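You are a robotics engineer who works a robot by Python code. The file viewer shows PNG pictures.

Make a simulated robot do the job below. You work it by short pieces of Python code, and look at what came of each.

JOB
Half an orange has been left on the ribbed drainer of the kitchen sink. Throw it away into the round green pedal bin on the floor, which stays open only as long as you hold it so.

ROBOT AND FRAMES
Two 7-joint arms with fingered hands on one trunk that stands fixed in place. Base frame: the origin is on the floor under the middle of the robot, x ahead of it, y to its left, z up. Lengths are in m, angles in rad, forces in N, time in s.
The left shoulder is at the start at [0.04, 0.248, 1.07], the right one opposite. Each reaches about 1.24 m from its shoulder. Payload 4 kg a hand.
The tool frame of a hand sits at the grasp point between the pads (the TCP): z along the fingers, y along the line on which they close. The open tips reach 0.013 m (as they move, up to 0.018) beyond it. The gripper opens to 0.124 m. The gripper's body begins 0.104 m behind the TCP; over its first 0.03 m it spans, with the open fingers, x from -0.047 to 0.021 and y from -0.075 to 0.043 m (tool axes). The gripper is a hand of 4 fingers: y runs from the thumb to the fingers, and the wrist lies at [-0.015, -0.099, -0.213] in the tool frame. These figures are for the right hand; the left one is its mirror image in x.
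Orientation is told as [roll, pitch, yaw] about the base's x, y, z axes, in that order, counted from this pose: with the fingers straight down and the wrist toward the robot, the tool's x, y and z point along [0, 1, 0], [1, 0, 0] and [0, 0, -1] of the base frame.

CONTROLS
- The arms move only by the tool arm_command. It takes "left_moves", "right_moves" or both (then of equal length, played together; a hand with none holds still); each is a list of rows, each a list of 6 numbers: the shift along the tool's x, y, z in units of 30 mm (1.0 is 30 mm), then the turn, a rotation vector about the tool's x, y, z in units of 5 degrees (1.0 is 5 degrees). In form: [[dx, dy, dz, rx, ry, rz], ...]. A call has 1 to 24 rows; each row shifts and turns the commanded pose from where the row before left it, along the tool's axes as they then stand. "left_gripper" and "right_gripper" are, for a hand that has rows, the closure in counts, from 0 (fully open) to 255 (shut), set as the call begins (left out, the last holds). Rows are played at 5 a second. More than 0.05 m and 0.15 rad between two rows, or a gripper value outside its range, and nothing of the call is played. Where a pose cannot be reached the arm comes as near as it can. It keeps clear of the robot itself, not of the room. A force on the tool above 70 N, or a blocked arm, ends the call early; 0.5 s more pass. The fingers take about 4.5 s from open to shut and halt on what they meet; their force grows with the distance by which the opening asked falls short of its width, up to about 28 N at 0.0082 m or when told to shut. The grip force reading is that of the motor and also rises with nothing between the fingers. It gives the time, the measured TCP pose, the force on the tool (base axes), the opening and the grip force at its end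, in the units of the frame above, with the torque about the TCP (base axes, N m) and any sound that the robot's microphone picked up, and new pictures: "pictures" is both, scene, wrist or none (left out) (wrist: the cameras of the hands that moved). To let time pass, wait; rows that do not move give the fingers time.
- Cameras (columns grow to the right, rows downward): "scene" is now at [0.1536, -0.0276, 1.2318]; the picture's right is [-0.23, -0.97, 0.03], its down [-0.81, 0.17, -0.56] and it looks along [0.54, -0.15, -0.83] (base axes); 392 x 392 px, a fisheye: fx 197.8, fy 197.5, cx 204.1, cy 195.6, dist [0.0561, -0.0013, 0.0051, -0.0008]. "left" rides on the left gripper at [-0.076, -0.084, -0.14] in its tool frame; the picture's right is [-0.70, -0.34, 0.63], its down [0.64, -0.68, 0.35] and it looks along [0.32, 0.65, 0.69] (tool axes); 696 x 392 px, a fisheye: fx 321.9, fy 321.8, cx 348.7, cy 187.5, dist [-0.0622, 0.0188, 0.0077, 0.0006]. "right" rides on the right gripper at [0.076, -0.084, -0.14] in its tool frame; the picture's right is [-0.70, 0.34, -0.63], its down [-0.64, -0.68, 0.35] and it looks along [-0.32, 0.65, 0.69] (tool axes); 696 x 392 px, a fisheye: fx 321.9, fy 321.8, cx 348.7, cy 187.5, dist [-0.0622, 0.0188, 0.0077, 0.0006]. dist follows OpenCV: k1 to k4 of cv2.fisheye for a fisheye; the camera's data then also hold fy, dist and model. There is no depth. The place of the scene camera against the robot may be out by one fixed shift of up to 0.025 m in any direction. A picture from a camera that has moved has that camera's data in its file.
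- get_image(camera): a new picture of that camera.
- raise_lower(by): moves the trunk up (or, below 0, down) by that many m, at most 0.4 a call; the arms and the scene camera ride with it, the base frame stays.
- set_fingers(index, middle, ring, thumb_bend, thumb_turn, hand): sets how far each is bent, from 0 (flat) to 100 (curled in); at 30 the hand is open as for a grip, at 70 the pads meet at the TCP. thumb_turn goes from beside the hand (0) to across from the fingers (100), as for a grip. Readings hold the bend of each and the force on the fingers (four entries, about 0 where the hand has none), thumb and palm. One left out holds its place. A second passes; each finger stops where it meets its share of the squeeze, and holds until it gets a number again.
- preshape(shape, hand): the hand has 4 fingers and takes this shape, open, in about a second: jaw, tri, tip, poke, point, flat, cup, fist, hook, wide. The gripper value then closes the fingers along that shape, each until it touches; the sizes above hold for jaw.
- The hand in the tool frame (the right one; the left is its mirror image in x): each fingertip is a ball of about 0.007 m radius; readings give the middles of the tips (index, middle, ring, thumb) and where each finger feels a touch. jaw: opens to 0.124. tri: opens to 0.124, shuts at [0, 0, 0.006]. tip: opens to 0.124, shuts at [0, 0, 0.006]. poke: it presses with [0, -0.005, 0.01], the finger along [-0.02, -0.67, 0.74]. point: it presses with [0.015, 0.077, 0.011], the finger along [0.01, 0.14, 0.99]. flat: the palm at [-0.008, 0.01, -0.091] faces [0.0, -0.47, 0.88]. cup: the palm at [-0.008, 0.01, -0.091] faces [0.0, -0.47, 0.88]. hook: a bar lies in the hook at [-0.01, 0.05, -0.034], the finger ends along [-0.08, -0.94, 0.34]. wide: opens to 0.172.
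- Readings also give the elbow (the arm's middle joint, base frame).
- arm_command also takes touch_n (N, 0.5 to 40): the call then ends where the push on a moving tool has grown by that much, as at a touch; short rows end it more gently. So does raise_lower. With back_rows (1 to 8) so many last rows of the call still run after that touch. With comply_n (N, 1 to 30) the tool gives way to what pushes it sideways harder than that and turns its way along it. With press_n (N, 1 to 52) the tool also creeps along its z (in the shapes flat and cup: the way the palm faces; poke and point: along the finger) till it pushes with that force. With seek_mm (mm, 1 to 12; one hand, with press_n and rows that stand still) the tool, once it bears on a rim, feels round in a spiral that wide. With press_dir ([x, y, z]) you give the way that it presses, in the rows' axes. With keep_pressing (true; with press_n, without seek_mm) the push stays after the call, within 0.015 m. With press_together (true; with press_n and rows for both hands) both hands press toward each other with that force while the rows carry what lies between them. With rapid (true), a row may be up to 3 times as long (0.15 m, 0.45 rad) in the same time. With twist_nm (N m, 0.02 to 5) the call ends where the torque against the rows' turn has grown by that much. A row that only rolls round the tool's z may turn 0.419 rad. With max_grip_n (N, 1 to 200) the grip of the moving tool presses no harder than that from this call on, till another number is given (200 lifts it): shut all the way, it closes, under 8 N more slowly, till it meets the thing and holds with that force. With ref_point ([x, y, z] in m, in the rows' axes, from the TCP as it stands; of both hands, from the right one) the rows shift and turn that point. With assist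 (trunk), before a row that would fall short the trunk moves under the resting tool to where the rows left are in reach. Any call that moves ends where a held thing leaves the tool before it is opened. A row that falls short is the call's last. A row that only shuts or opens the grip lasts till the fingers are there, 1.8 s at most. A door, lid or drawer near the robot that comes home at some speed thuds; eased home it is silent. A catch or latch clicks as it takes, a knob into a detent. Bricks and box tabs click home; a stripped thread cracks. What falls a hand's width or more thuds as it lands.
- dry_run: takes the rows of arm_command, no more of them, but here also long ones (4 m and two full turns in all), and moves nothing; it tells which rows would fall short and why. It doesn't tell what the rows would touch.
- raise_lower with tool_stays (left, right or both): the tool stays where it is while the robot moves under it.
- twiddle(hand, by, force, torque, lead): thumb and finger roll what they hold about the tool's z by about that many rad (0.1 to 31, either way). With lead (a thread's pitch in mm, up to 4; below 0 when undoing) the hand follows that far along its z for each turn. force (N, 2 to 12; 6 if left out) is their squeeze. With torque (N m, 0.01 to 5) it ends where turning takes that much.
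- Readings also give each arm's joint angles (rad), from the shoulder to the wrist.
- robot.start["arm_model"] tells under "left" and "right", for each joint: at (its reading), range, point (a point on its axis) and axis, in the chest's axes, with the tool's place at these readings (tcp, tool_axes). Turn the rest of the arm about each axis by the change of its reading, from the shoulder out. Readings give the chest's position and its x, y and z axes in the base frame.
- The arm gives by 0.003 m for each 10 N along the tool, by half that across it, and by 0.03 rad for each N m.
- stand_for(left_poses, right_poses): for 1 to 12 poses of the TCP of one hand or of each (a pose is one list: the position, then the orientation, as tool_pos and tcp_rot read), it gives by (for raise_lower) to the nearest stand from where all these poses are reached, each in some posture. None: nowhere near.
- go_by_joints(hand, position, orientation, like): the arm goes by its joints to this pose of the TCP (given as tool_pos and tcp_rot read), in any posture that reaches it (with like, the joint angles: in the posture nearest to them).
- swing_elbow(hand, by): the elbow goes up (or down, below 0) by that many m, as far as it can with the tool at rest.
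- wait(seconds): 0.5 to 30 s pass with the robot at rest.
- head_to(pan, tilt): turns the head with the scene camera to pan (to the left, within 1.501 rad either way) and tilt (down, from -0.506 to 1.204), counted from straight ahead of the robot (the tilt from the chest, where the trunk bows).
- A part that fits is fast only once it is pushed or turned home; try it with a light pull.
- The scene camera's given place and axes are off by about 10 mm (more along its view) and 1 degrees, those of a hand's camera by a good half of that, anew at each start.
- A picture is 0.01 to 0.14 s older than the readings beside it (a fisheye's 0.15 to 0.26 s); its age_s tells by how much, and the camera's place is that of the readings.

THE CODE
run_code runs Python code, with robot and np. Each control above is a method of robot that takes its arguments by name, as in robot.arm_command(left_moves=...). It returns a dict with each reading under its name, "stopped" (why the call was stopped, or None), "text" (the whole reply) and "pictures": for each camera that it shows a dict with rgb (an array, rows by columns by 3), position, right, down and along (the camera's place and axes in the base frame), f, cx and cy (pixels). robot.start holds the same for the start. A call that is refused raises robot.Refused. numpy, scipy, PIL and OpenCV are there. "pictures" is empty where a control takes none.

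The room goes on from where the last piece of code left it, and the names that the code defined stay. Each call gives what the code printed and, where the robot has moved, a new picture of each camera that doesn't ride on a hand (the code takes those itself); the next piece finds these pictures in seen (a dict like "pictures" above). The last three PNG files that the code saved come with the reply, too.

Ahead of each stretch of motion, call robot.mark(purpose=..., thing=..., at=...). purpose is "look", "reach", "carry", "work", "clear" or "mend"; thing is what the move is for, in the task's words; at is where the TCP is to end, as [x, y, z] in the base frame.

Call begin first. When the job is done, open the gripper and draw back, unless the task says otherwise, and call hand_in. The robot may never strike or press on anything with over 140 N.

Request:
begin()

```text
The code runs in /workdir/runs/start0.
time_s: 0.0
left_tool_pos: [0.79, 0.1176, 1.181]
left_tcp_rot: [0.001, 0.001, 0.0]
left_ft_force: [0.2, -0.2, -0.5]
left_torque: [-0.01, 0.02, 0.02]
left_finger_gap: 0.1234
left_grip_force: 0.0
left_shape: jaw
left_bend: [30.0, 30.0, 30.0, 30.0, 98.0]
left_finger forces: [0.0, 0.0, 0.1, 0.1, 0.0, 0.0]
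left_fingertips: [[-0.0079, 0.0682, 0.0051], [0.0085, 0.0688, 0.0054], [0.0263, 0.0701, 0.0], [-0.0006, -0.0696, 0.0014]]
left_joint angles: [1.667, 0.445, -0.799, 1.651, 0.932, -1.96, 0.826]
left_elbow: [0.5224, 0.4475, 1.0719]
right_tool_pos: [0.52, -0.5187, 1.1031]
right_tcp_rot: [0.0, 0.002, 0.001]
right_ft_force: [-0.1, -0.2, 0.2]
right_torque: [-0.01, 0.0, 0.0]
right_finger_gap: 0.1236
right_grip_force: 0.0
right_shape: jaw
right_bend: [30.0, 30.0, 30.0, 30.0, 98.0]
right_finger forces: [0.0, 0.0, 0.0, 0.0, 0.0, 0.1]
right_fingertips: [[0.0078, 0.0685, 0.0047], [-0.0087, 0.0694, 0.0052], [-0.0259, 0.0701, 0.0005], [0.0, -0.0694, 0.0011]]
right_joint angles: [0.482, 1.55, 0.265, 2.168, 1.525, -1.545, 0.592]
right_elbow: [0.0749, -0.7649, 1.0789]
trunk travel left (down, up): [-0.232, 0.245]
chest position: [0.0061, -0.004, 1.0733]
chest axes: [[0.9888, 0.0, -0.1489], [0.0004, 1.0, 0.0027], [0.1489, -0.0028, 0.9888]]
head pan, tilt: [-0.23, 0.833]
at 0 s; pictures: scene
```

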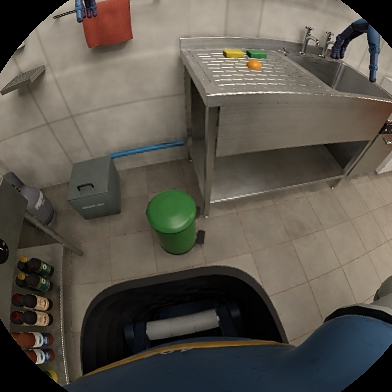

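```python
import numpy as np, cv2
from PIL import Image
s=robot.start
print(s.keys())
print(s['arm_model'])
p=s['pictures']['scene']
print({k:v for k,v in p.items() if k!='rgb'})
Image.fromarray(p['rgb']).resize((1176,1176),Image.LANCZOS).save('a.png')
for c in ['left','right']:
    r=robot.get_image(camera=c)
    q=r['pictures'][c]
    print({k:v for k,v in q.items() if k!='rgb'})
    Image.fromarray(q['rgb']).resize((1392,784),Image.LANCZOS).save(c+'.png')
    globals()['p0'+c]=q
```

```text
dict_keys(['stopped', 'text', 'time_s', 'left_tool_pos', 'left_tcp_rot', 'left_ft_force', 'left_torque', 'left_finger_gap', 'left_grip_force', 'left_shape', 'left_bend', 'left_finger forces', 'left_fingertips', 'left_joint angles', 'left_elbow', 'right_tool_pos', 'right_tcp_rot', 'right_ft_force', 'right_torque', 'right_finger_gap', 'right_grip_force', 'right_shape', 'right_bend', 'right_finger forces', 'right_fingertips', 'right_joint angles', 'right_elbow', 'trunk travel left (down, up)', 'chest position', 'chest axes', 'head pan, tilt', 'pictures', 'arm_model'])
{'left': {'at': [1.66592, 0.44506, -0.79919, 1.65073, 0.93131, -1.96018, 0.82572], 'range': [[-1.15192, 2.96706], [-0.40143, 2.56563], [-2.56563, 2.56563], [0.03491, 2.51327], [-2.86234, 2.86234], [-2.00713, 2.00713], [-3.00197, 3.00197]], 'point': [[0.0349, 0.1657, 0.001], [0.035, 0.251, 0.0008], [0.1751, 0.3181, 0.0146], [0.5107, 0.4512, 0.0735], [0.5695, 0.361, 0.1889], [0.6233, 0.1399, 0.4229], [0.6627, 0.1397, 0.3845]], 'axis': [[-0.0004, -1.0, 0.0027], [-0.0995, 0.0027, 0.995], [-0.8983, -0.4304, -0.0887], [0.3698, -0.6313, -0.6817], [-0.1649, 0.6774, -0.7169], [-0.513, -0.6797, -0.5243], [-0.7168, 0.0031, 0.6973]], 'slides': [False, False, False, False, False, False, False], 'tcp': [0.7538, 0.124, 0.2274], 'tool_axes':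 [[0.0006, 1.0, -0.0038], [0.9883, 0.0, 0.1528], [0.1528, -0.0039, -0.9882]]}, 'right': {'at': [0.48171, 1.54898, 0.26546, 2.16857, 1.52577, -1.54462, 0.59114], 'range': [[-1.15192, 2.96706], [-0.40143, 2.56563], [-2.56563, 2.56563], [0.03491, 2.51327], [-2.86234, 2.86234], [-2.00713, 2.00713], [-3.00197, 3.00197]], 'point': [[0.0348, -0.1598, 0.0019], [0.0348, -0.2451, 0.0021], [0.0363, -0.4011, -0.0004], [0.0665, -0.7652, 0.0185], [0.1738, -0.7096, 0.1202], [0.3691, -0.5271, 0.3075], [0.4085, -0.5273, 0.2691]], 'axis': [[-0.0004, -1.0, 0.0027], [-0.8841, -0.0009, -0.4674], [0.0098, -0.9998, -0.0165], [-0.6828, -0.0188, 0.7303], [0.5984, 0.5592, 0.5738], [0.388, -0.8288, 0.4032], [0.7165, -0.0039, -0.6976]], 'slides': [False, False, False, False, False, False, False], 'tcp': [0.4995, -0.5131, 0.1118], 'tool_axes': [[0.001, 1.0, -0.0046], [0.9883, -0.0003, 0.1524], [0.1524, -0.0047, -0.9883]]}}
{'position': array([ 0.1536, -0.0276,  1.2318]), 'right': array([-0.2256, -0.9737,  0.0313]), 'down': array([-0.8125,  0.1704, -0.5576]), 'along': array([ 0.5376, -0.1512, -0.8295]), 'f': 197.8, 'cx': 204.1, 'cy': 195.6, 'fy': 197.5, 'dist': array([ 0.0561, -0.0013,  0.0051, -0.0008]), 'model': 'fisheye', 'age_s': 0.214}
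{'position': array([0.706 , 0.0406, 1.3213]), 'right': array([-0.3378, -0.6949, -0.6349]), 'down': array([-0.6815,  0.6458, -0.3442]), 'along': array([ 0.6491,  0.3164, -0.6918]), 'f': 321.9, 'cx': 348.7, 'cy': 187.5, 'fy': 321.8, 'dist': array([-0.0622,  0.0188,  0.0077,  0.0006]), 'model': 'fisheye', 'age_s': 0.175}
{'position': array([ 0.4384, -0.4439,  1.2412]), 'right': array([ 0.3376, -0.6968,  0.6329]), 'down': array([-0.6823, -0.6443, -0.3454]), 'along': array([ 0.6485, -0.3152, -0.6929]), 'f': 321.9, 'cx': 348.7, 'cy': 187.5, 'fy': 321.8, 'dist': array([-0.0622,  0.0188,  0.0077,  0.0006]), 'model': 'fisheye', 'age_s': 0.224}
at 0 s; pictures: a.png, left.png, right.png
```

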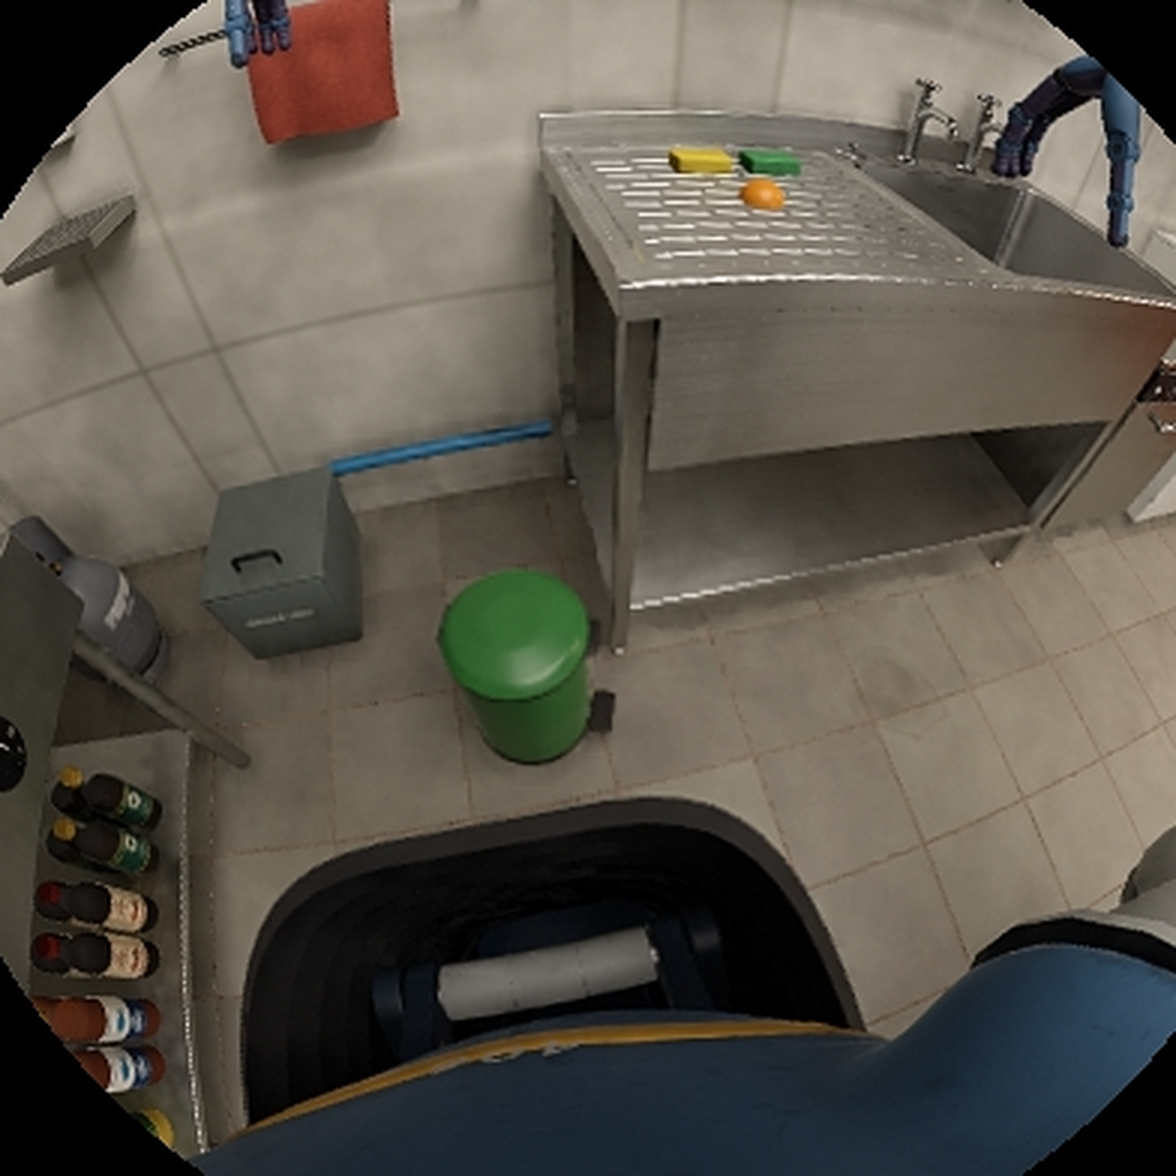

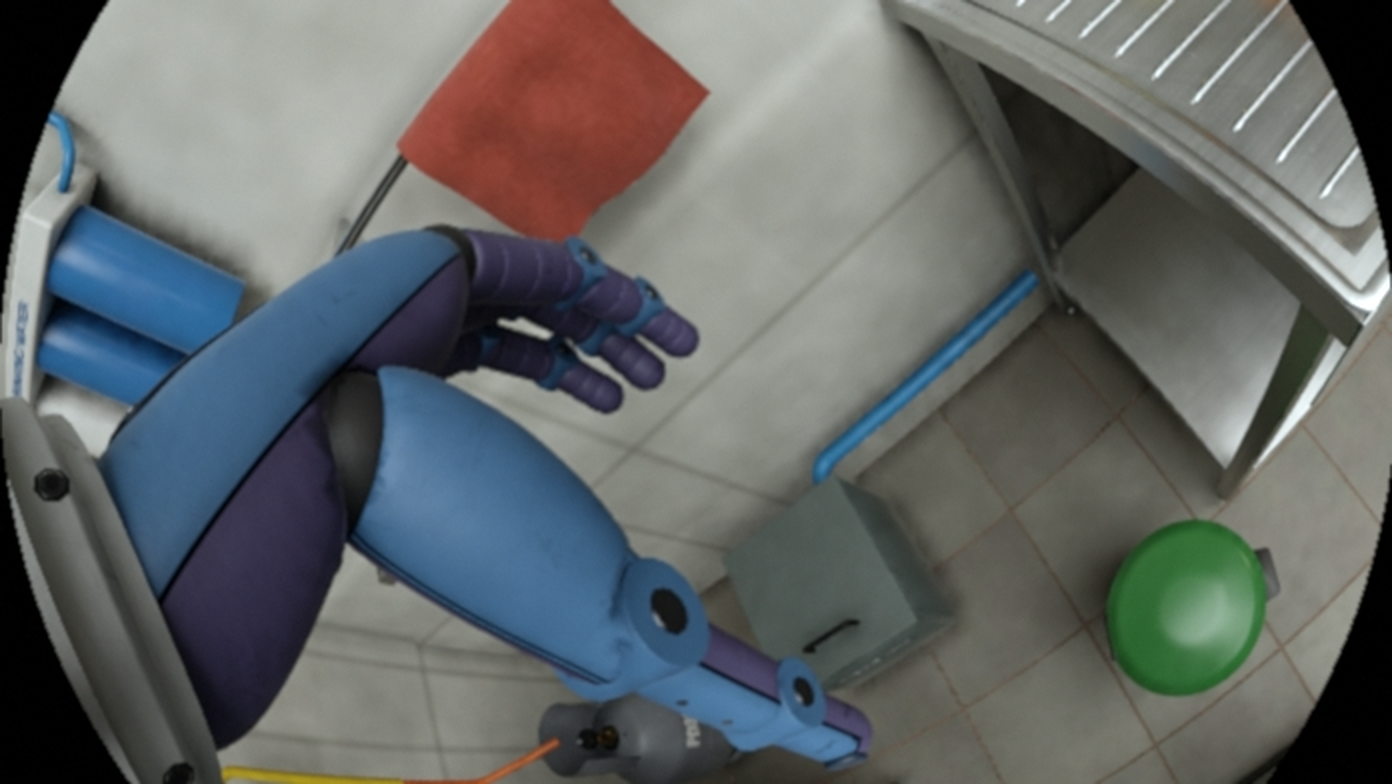

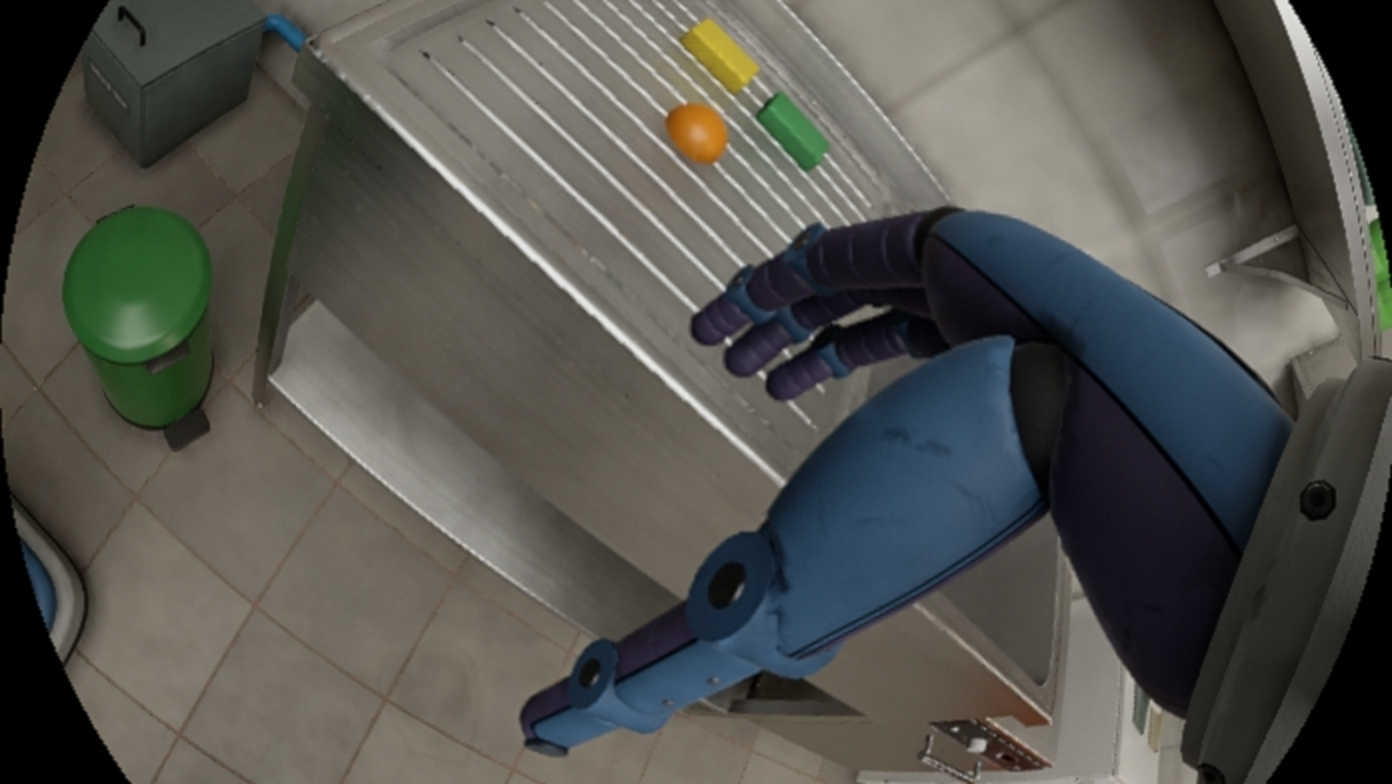

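```python
from scipy.spatial.transform import Rotation as Rot
def ray(p,u,v):
    K=np.array([[p['f'],0,p['cx']],[0,p['fy'],p['cy']],[0,0,1]])
    x=(u-p['cx'])/p['f']; y=(v-p['cy'])/p['fy']
    td=np.hypot(x,y); th=td; k=p['dist']
    for i in range(30):
        f=th*(1+k[0]*th**2+k[1]*th**4+k[2]*th**6+k[3]*th**8)-td
        df=1+3*k[0]*th**2+5*k[1]*th**4+7*k[2]*th**6+9*k[3]*th**8
        th-=f/df
    s=np.sin(th)/max(td,1e-9)
    d=x*s*np.array(p['right'])+y*s*np.array(p['down'])+np.cos(th)*np.array(p['along'])
    return np.array(p['position']),d/np.linalg.norm(d)
def proj(p,X):
    d=np.array(X)-p['position']
    x,y,z=d@p['right'],d@p['down'],d@p['along']
    r=np.hypot(x,y); th=np.arctan2(r,z); k=p['dist']
    td=th*(1+k[0]*th**2+k[1]*th**4+k[2]*th**6+k[3]*th**8)
    return np.stack([p['cx']+p['f']*td*x/r,p['cy']+p['fy']*td*y/r],-1)
def tri(rays):
    A=np.zeros((3,3));b=np.zeros(3)
    for o,d in rays:
        M=np.eye(3)-np.outer(d,d);A+=M;b+=M@o
    X=np.linalg.solve(A,b)
    return X,[float(np.linalg.norm(np.cross(X-o,d))) for o,d in rays]
def onz(p,u,v,z):
    o,d=ray(p,u,v);return o+d*(z-o[2])/d[2]
def crop(p,u0,v0,u1,v1,name,k=8,pts=None,gamma=0.8):
    im=p['rgb'][v0:v1,u0:u1]
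    im=(255*(im/255.)**gamma).astype(np.uint8)
    im=cv2.resize(im,None,fx=k,fy=k,interpolation=cv2.INTER_CUBIC)
    for u in range((u0//10+1)*10,u1,10):
        x=int((u-u0+.5)*k);cv2.line(im,(x,0),(x,8),(255,255,0),1);cv2.putText(im,str(u),(x-12,20),0,0.4,(255,255,0),1)
    for v in range((v0//10+1)*10,v1,10):
        y=int((v-v0+.5)*k);cv2.line(im,(0,y),(8,y),(255,255,0),1);cv2.putText(im,str(v),(10,y+4),0,0.4,(255,255,0),1)
    if pts is not None:
        for q in proj(p,np.array(pts)):
            cv2.circle(im,(int((q[0]-u0+.5)*k),int((q[1]-v0+.5)*k)),2,(255,0,0),-1)
    Image.fromarray(im).save(name)
p0=robot.start['pictures']['scene']
crop(p0,130,175,230,275,'a.png',10)
crop(p0left,540,245,660,365,'b.png',8)
crop(p0right,10,90,140,240,'c.png',7)
```

```text
at 0 s; pictures: a.png, b.png, c.png
```

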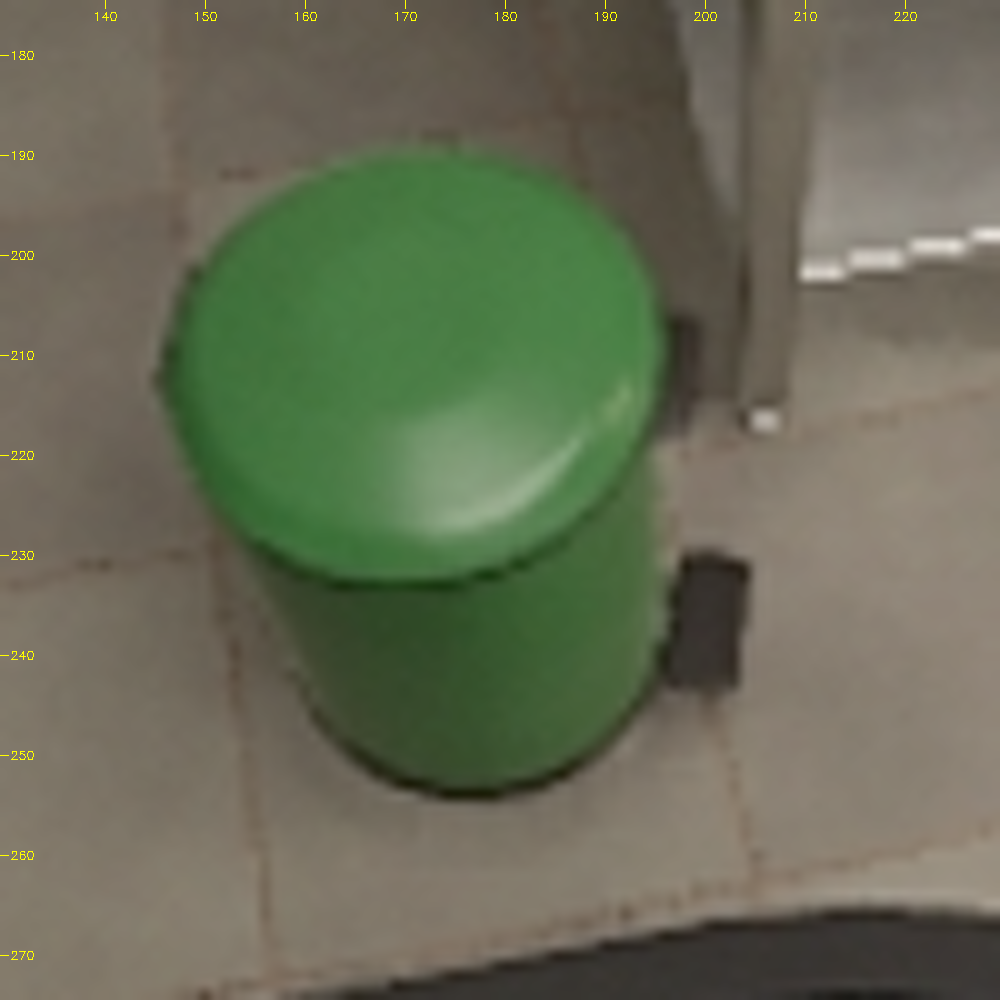

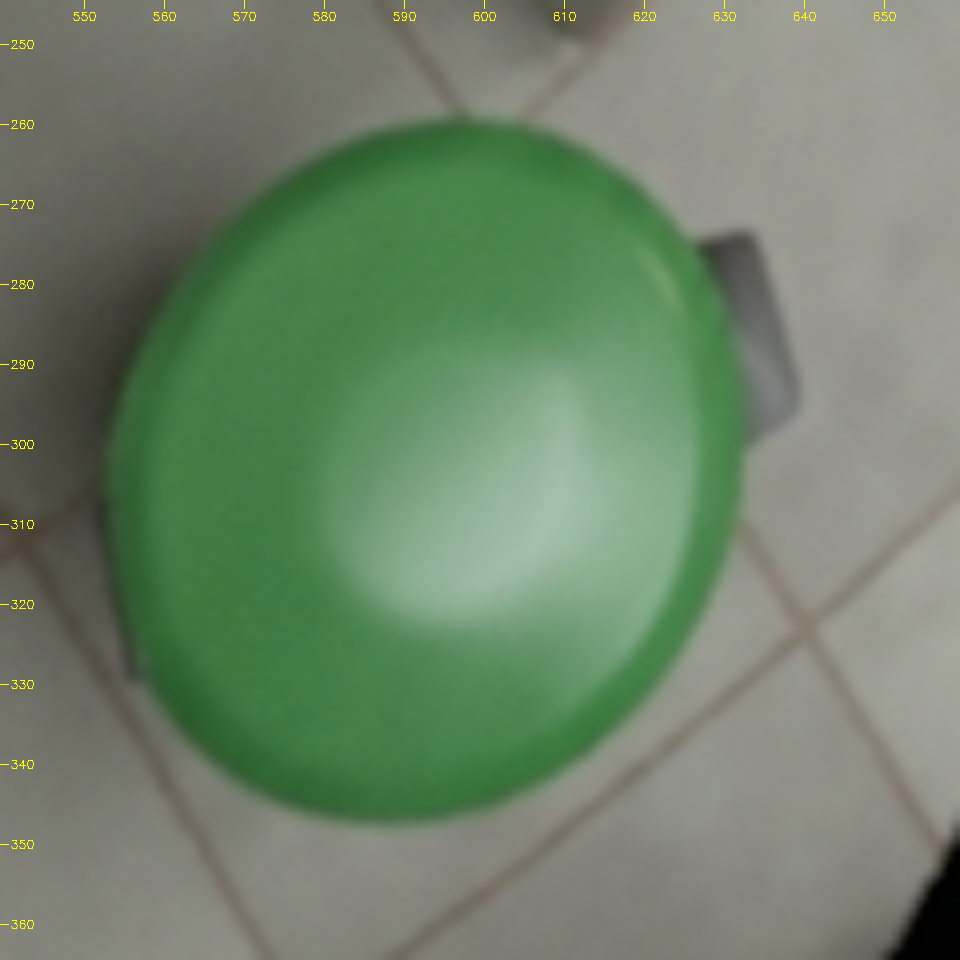

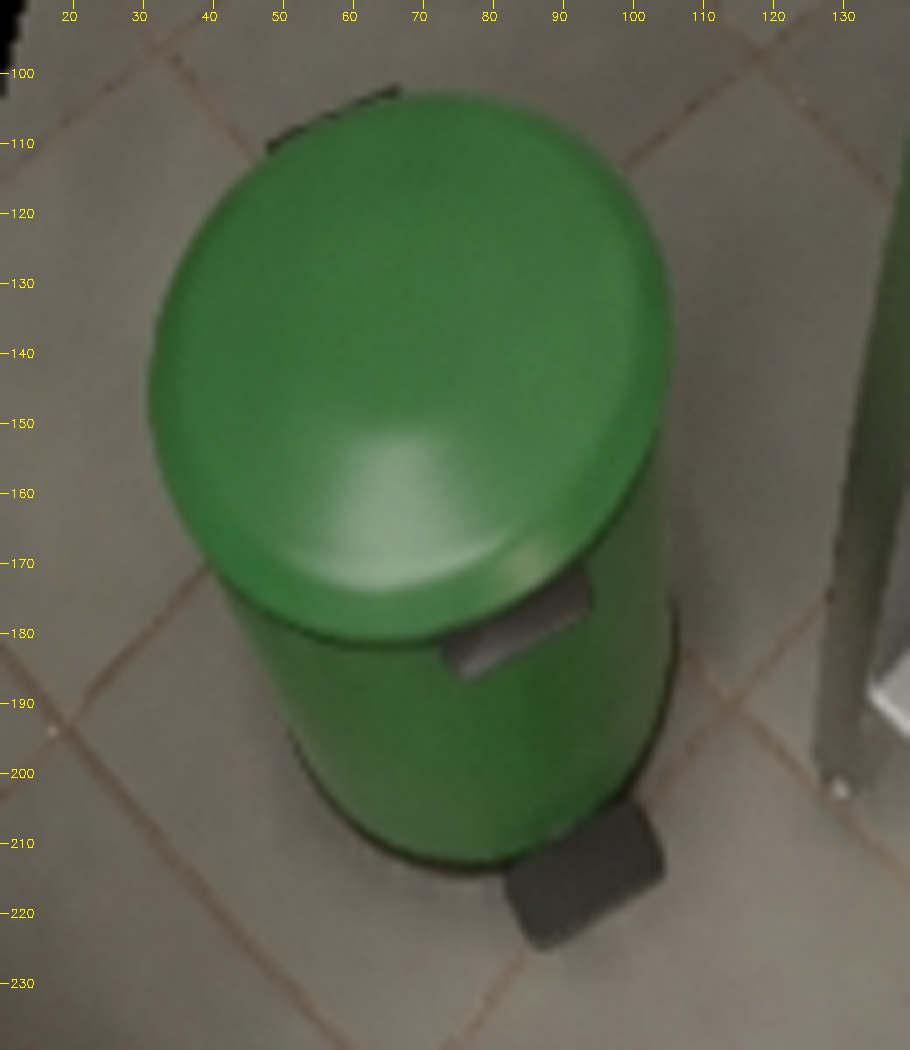

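```python
np.set_printoptions(precision=4,suppress=True)
S,L,R=p0,p0left,p0right
def T(name,**kw):
    c={'s':S,'l':L,'r':R}
    X,e=tri([ray(c[k],*v) for k,v in kw.items()]);print(name,X,np.round(e,4));return X
T('tab far',s=(199.3,206.5),l=(633.3,273.3),r=(94.5,176))
T('tab near',s=(198.3,217.5),l=(639.7,295.7),r=(76,187))
T('tab far',l=(633.3,273.3),r=(94.5,176))
T('tab near',l=(639.7,295.7),r=(76,187))
T('pedal far',s=(204.6,230.5),r=(105,214.5))
T('pedal near',s=(203,243.8),r=(87,225.8))
T('hinge near',s=(145,213),l=(555.7,330),r=(47.5,110.3))
T('hinge far',s=(148.3,201),l=(551,307.5),r=(66.5,101.8))
T('leg foot',s=(206,216.5),r=(129.5,202.3))
T('tile',s=(205,262.5),l=(640.3,323.3),r=(69,248))
T('tile2',s=(151,229.5),l=(542,312),r=(33,97))
T('orange',s=(254,64.5),r=(348.3,66))
T('counter corner',s=(207,95),r=(155,21),l=(682,155))
crop(S,215,40,285,85,'a.png',14)
crop(R,310,0,430,100,'b.png',8)
```

```text
tab far [ 0.6512 -0.1528  0.3736] [0.0074 0.0107 0.0052]
tab near [ 0.5895 -0.1334  0.3747] [0.0063 0.0091 0.0051]
tab far [ 0.6506 -0.1571  0.3823] [0.007 0.007]
tab near [ 0.5892 -0.1372  0.3807] [0.0064 0.0064]
pedal far [ 0.6432 -0.1814  0.0728] [0.0002 0.0002]
pedal near [ 0.564  -0.152   0.0583] [0.0018 0.0018]
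hinge near [0.6723 0.1205 0.3708] [0.0102 0.0137 0.004 ]
hinge far [0.7368 0.0978 0.3746] [0.0096 0.0129 0.0047]
leg foot [ 0.7527 -0.2185  0.0449] [0.001 0.001]
tile [ 0.4585 -0.1448  0.019 ] [0.007  0.0119 0.0067]
tile2 [0.6706 0.1434 0.3432] [0.0796 0.0834 0.0634]
orange [ 0.9928 -0.4715  0.9219] [0.0141 0.0141]
counter corner [ 0.7393 -0.1958  0.913 ] [0.0131 0.0104 0.0078]
at 0 s; pictures: a.png, b.png
```

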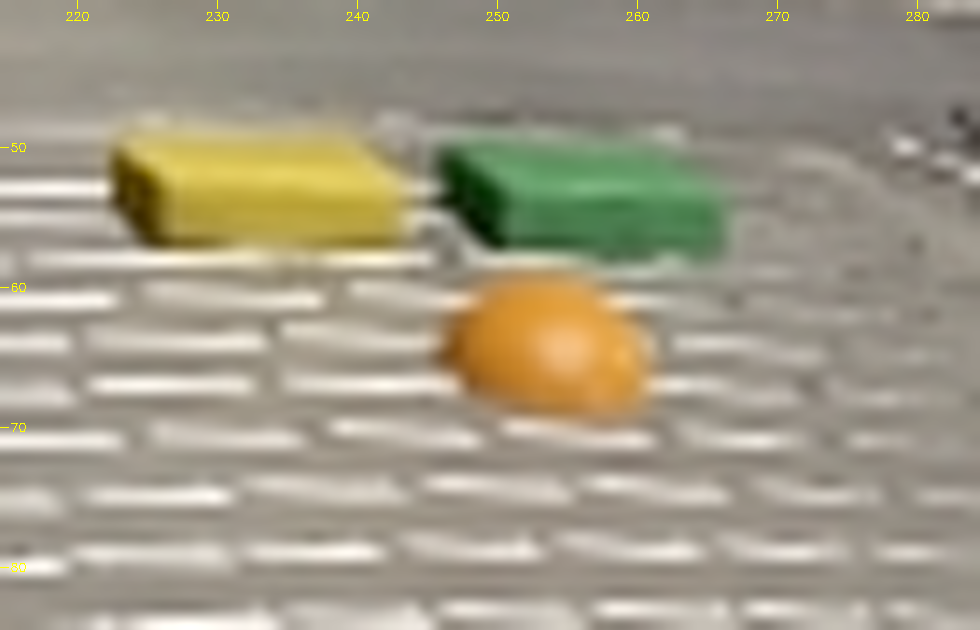

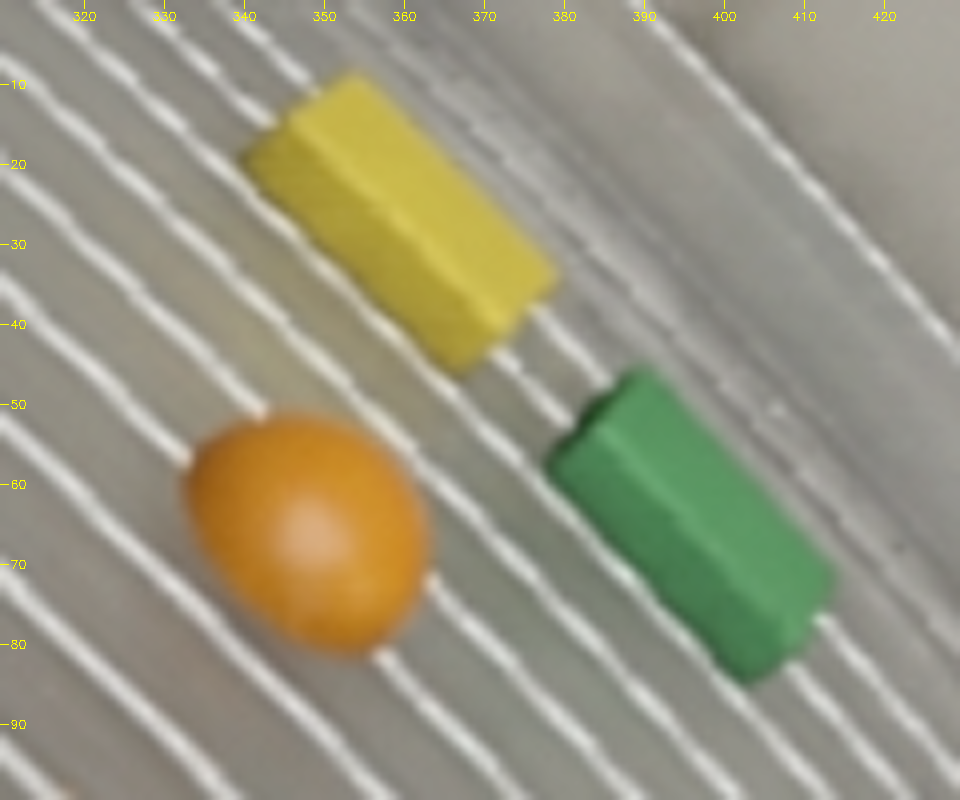

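```python
def ortho(p,z,x0,x1,y0,y1,res):
    xs=np.arange(x1,x0,-res);ys=np.arange(y1,y0,-res)
    X=np.stack(np.broadcast_arrays(xs[:,None],ys[None,:],z),-1)
    q=proj(p,X).astype(np.float32)
    im=cv2.remap(p['rgb'],q[...,0],q[...,1],cv2.INTER_CUBIC)
    for x in np.arange(np.ceil(x0*10)/10,x1,0.1):
        r=int(round((x1-x)/res));cv2.putText(im,'%.1f'%x,(2,r+4),0,0.4,(255,255,0),1)
        for y in np.arange(np.ceil(y0*10)/10,y1,0.1):
            c=int(round((y1-y)/res));cv2.circle(im,(c,r),1,(0,255,255),-1)
    for y in np.arange(np.ceil(y0*10)/10,y1,0.1):
        c=int(round((y1-y)/res));cv2.putText(im,'%.1f'%y,(c-12,12),0,0.4,(255,255,0),1)
    return im
Image.fromarray(np.hstack([ortho(p,0.,0.1,1.4,-0.7,0.5,0.0022) for p in (S,L,R)])).save('a.png')
Image.fromarray(np.hstack([ortho(p,0.9,0.4,1.4,-0.9,-0.1,0.0015) for p in (S,L,R)])).save('b.png')
print(robot.stand_for(right_poses=[[0.99,-0.47,0.92,0,0,-0.3]])['text'])
print(robot.stand_for(left_poses=[[0.61,-0.15,0.03,0,0,0]],right_poses=[[0.66,-0.02,0.43,0,0,0.5]])['text'])
print(robot.stand_for(left_poses=[[0.61,-0.15,0.03,0.3,-0.3,0]],right_poses=[[0.66,-0.02,0.43,0,0,0.5]])['text'])
print(robot.stand_for(right_poses=[[0.61,-0.15,0.03,0.3,-0.3,0]])['text'])
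print(robot.stand_for(left_poses=[[0.99,-0.47,0.92,0,0,-0.6]])['text'])
```

```text
by: -0.1
by: -0.2
by: -0.2
by: -0.2
by: None
at 0 s; pictures: scene, a.png, b.png
```

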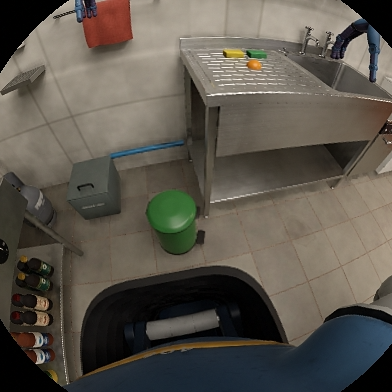

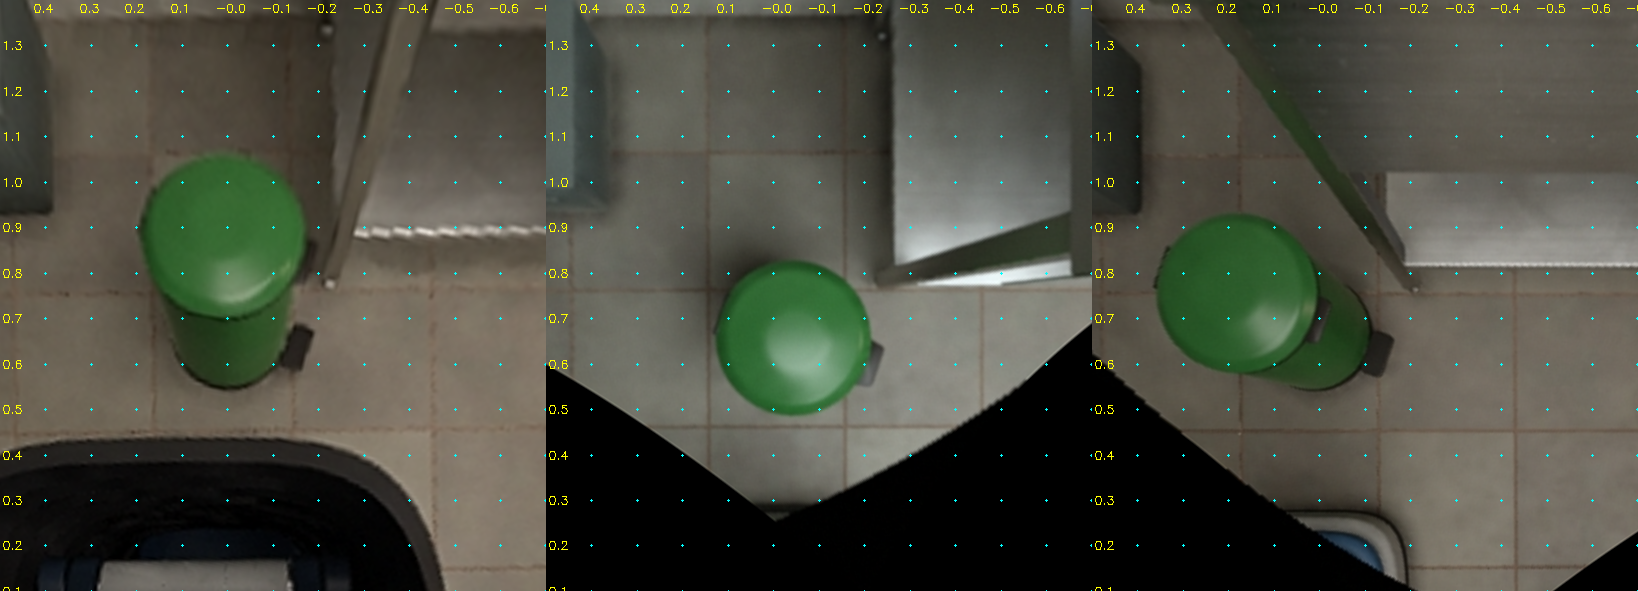

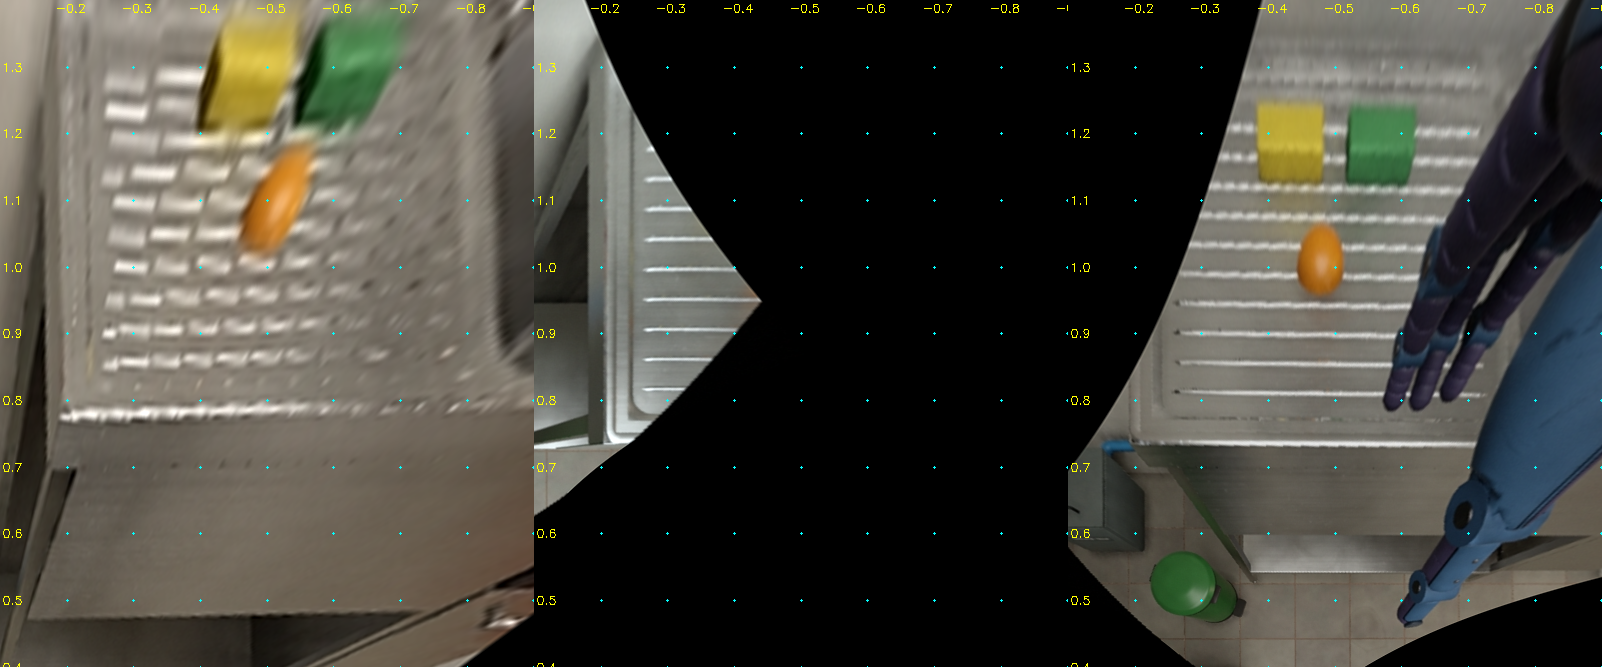

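```python
from scipy.spatial.transform import Slerp
R0=np.array([[0,1,0],[1,0,0],[0,0,-1]],float).T
def Rm(rpy): return Rot.from_euler('xyz',rpy).as_matrix()@R0
def rpy(Rt): return Rot.from_matrix(Rt@R0.T).as_euler('xyz')
st=dict(robot.start)
def upd(r):
    for k,v in r.items():
        if k!='pictures': st[k]=v
    return r
def pose(h): return np.array(st[h+'_tool_pos']),Rm(st[h+'_tcp_rot'])
def rows_from(ps,Rs):
    out=[]
    for i in range(1,len(ps)):
        d=Rs[i-1].T@(ps[i]-ps[i-1]); w=Rot.from_matrix(Rs[i-1].T@Rs[i]).as_rotvec()
        out.append([float(x) for x in np.r_[d/0.03,w/np.radians(5)]])
    return out
def bez(P,t):
    P=[np.array(p,float) for p in P]
    while len(P)>1: P=[a*(1-t)+b*t for a,b in zip(P[:-1],P[1:])]
    return P[0]
def path(h,pts,ori=None,n=None,start=None,ease=True):
    p,Rt=start if start else pose(h)
    R1=Rt if ori is None else Rm(ori)
    ts=np.linspace(0,1,400);C=np.array([bez([p]+list(pts),t) for t in ts])
    sL=np.r_[0,np.cumsum(np.linalg.norm(np.diff(C,axis=0),axis=1))]
    ang=Rot.from_matrix(Rt.T@R1).magnitude()
    if n is None: n=int(max(np.ceil(sL[-1]/0.04),np.ceil(ang/0.12),1))+2
    w=np.ones(n)
    if ease and n>=5: w[0]=w[-1]=0.35;w[1]=w[-2]=0.75
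    f=np.r_[0,np.cumsum(w)]/w.sum()
    ps=[np.array([np.interp(x*sL[-1],sL,C[:,k]) for k in range(3)]) for x in f]
    sl=Slerp([0,1],Rot.from_matrix([Rt,R1]));Rs=[sl(min(x,1)).as_matrix() for x in f]
    return rows_from(ps,Rs)
for yaw in (-0.3,0,0.3,0.6):
    r=robot.dry_run(right_moves=path('right',[[0.99,-0.478,1.1],[0.995,-0.478,0.915]],[0,0,yaw]))
    print(yaw,r['text'])
print(r.keys())
```

```text
-0.3 every row is in reach
right fingertips at the last pose, as now bent (base frame): [[1.063, -0.491, 0.912], [1.058, -0.507, 0.912], [1.054, -0.523, 0.917], [0.929, -0.457, 0.916]]
0 every row is in reach
right fingertips at the last pose, as now bent (base frame): [[1.064, -0.47, 0.912], [1.064, -0.487, 0.912], [1.065, -0.504, 0.917], [0.926, -0.478, 0.916]]
0.3 every row is in reach
right fingertips at the last pose, as now bent (base frame): [[1.059, -0.45, 0.912], [1.064, -0.466, 0.912], [1.07, -0.482, 0.917], [0.929, -0.498, 0.916]]
0.6 every row is in reach
right fingertips at the last pose, as now bent (base frame): [[1.048, -0.432, 0.912], [1.057, -0.446, 0.912], [1.068, -0.46, 0.917], [0.938, -0.517, 0.916]]
dict_keys(['stopped', 'text', 'every row is in reach', 'right fingertips at the last pose, as now bent (base frame)', 'pictures'])
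at 0 s; pictures: scene
```

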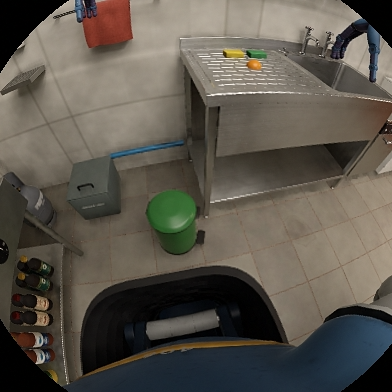

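```python
def show(r,h):
    upd(r)
    print('t',r.get('time_s'),'stopped',r['stopped'])
    for hh in ([h] if h!='both' else ['left','right']):
        for k in ['tool_pos','tcp_rot','ft_force','torque','finger_gap','grip_force','bend','finger forces','fingertips','joint angles','elbow']:
            print(' ',hh,k,r.get(hh+'_'+k))
    for k in r:
        if not k.startswith(('left_','right_')) and k not in('text','pictures','time_s','stopped'): print(' ',k,r[k])
robot.mark(purpose='reach',thing='half an orange',at=[0.992,-0.474,0.985])
r=robot.arm_command(right_moves=path('right',[[0.95,-0.478,1.09],[0.992,-0.474,0.985]],[0,0,0],n=16),right_gripper=60,pictures='both')
show(r,'right')
R1=robot.get_image(camera='right')['pictures']['right']
S1=robot.get_image(camera='scene')['pictures']['scene']
Image.fromarray(R1['rgb']).resize((1392,784),Image.LANCZOS).save('a.png')
crop(S1,205,10,305,100,'b.png',10)
```

```text
t 4.4 stopped None
  right tool_pos [0.9911, -0.4752, 0.99]
  right tcp_rot [0.002, -0.001, 0.0]
  right ft_force [0.4, 0.3, -0.3]
  right torque [-0.03, -0.01, 0.0]
  right finger_gap 0.096
  right grip_force 0.0
  right bend [40.0, 39.0, 39.0, 39.0, 99.0]
  right finger forces [0.0, 0.0, 0.0, 0.0, 0.1, 0.0]
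  right fingertips [[0.0081, 0.0534, 0.0044], [-0.0089, 0.0549, 0.0045], [-0.0252, 0.0553, -0.0004], [-0.0004, -0.0562, 0.0044]]
  right joint angles [-0.85, 2.477, 0.712, 1.11, 2.018, -0.75, 0.278]
  right elbow [0.4133, -0.55, 1.2794]
  right joints allow a turn about the tool's z of [1.222, -1.047]
  trunk travel left (down, up) [-0.232, 0.245]
  chest position [0.0059, -0.0024, 1.0736]
  chest axes [[0.9886, 0.0003, -0.1508], [-0.0001, 1.0, 0.0015], [0.1508, -0.0015, 0.9886]]
  head pan, tilt [-0.23, 0.833]
at 4 s; pictures: scene, a.png, b.png
```

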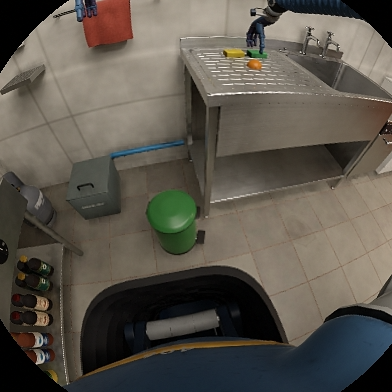

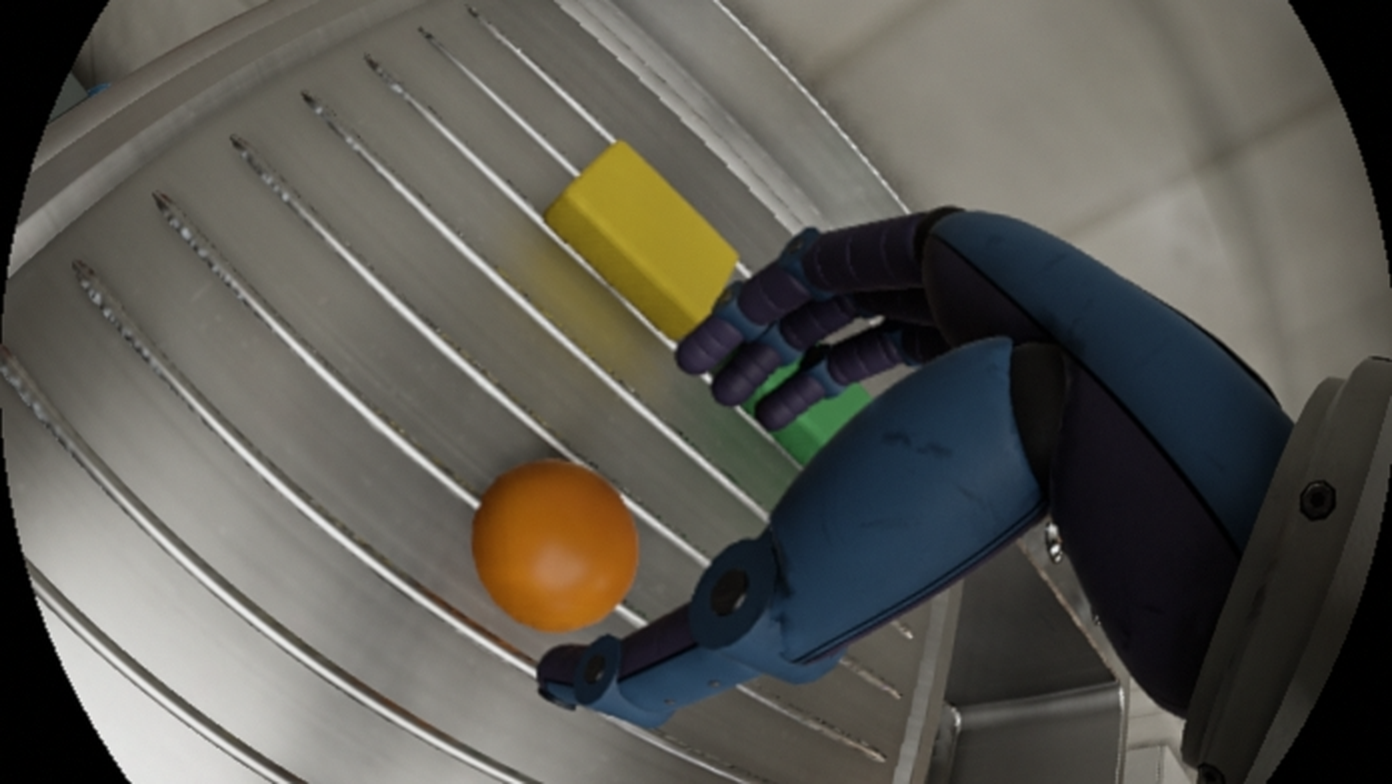

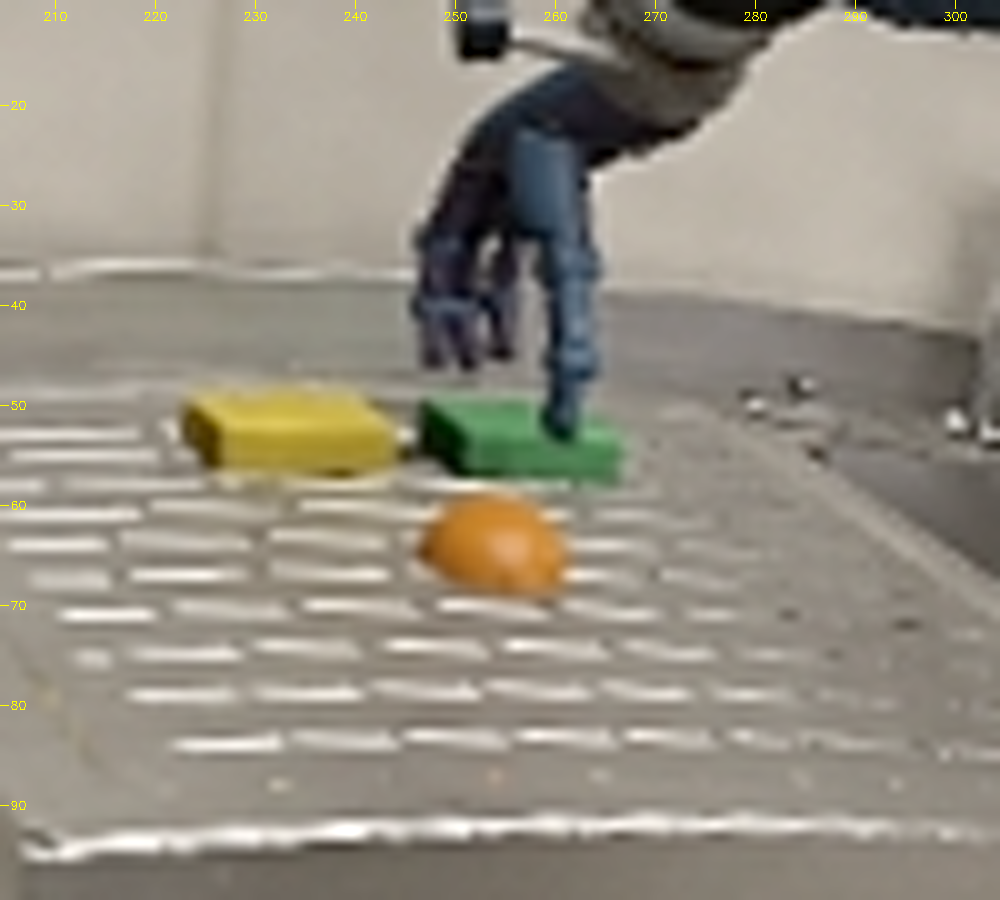

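```python
from scipy.optimize import least_squares
def contour_orange(p,box):
    u0,v0,u1,v1=box;k=4
    im=cv2.resize(p['rgb'][v0:v1,u0:u1],None,fx=k,fy=k,interpolation=cv2.INTER_CUBIC).astype(float)
    m=((im[...,0]-im[...,2])>55).astype(np.uint8)
    c=max(cv2.findContours(m,cv2.RETR_EXTERNAL,cv2.CHAIN_APPROX_NONE)[0],key=cv2.contourArea)[:,0,:]
    c=(c+.5)/k-.5+[u0,v0]
    return c[::max(1,len(c)//50)]
c0=contour_orange(R,(325,47,370,90));c1=contour_orange(R1,(228,222,328,322))
def dome(x):
    a,e=np.meshgrid(np.linspace(0,2*np.pi,90),np.linspace(0,np.pi/2,25))
    return np.stack([x[0]+x[3]*np.cos(a)*np.cos(e),x[1]+x[3]*np.sin(a)*np.cos(e),x[2]+x[4]*np.sin(e)],-1).reshape(-1,3)
dirs=np.stack([np.cos(np.linspace(0,2*np.pi,24,endpoint=False)),np.sin(np.linspace(0,2*np.pi,24,endpoint=False))],0)
def res(x): return np.concatenate([(proj(p,dome(x))@dirs).max(0)-(c@dirs).max(0) for p,c in((R,c0),(R1,c1))])
o=least_squares(res,[0.99,-0.478,0.9,0.033,0.033]);print(o.x,np.abs(o.fun).mean())
print('sponge corner',tri([ray(R,353.5,8.5),ray(R1,309,70)]),tri([ray(R,339.5,19.5),ray(R1,272,108)]))
p,Rt=pose('right')
tips=[p+Rt@np.array(t) for t in st['right_fingertips']]
crop(R1,220,140,420,370,'a.png',5,pts=tips)
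crop(S1,235,25,275,75,'c.png',14,pts=tips)
Image.fromarray(np.hstack([ortho(q,o.x[2],0.8,1.3,-0.8,-0.2,0.0008) for q in (R,R1)])).save('b.png')
```

```text
[ 1.002  -0.4813  0.896   0.0349  0.036 ] 0.8942933421337664
sponge corner (array([ 1.1888, -0.3892,  0.9227]), [0.002328893013011984, 0.002328893013011947]) (array([ 1.1312, -0.3896,  0.9008]), [0.0026009322649775757, 0.002600932264977555])
at 4 s; pictures: a.png, c.png, b.png
```

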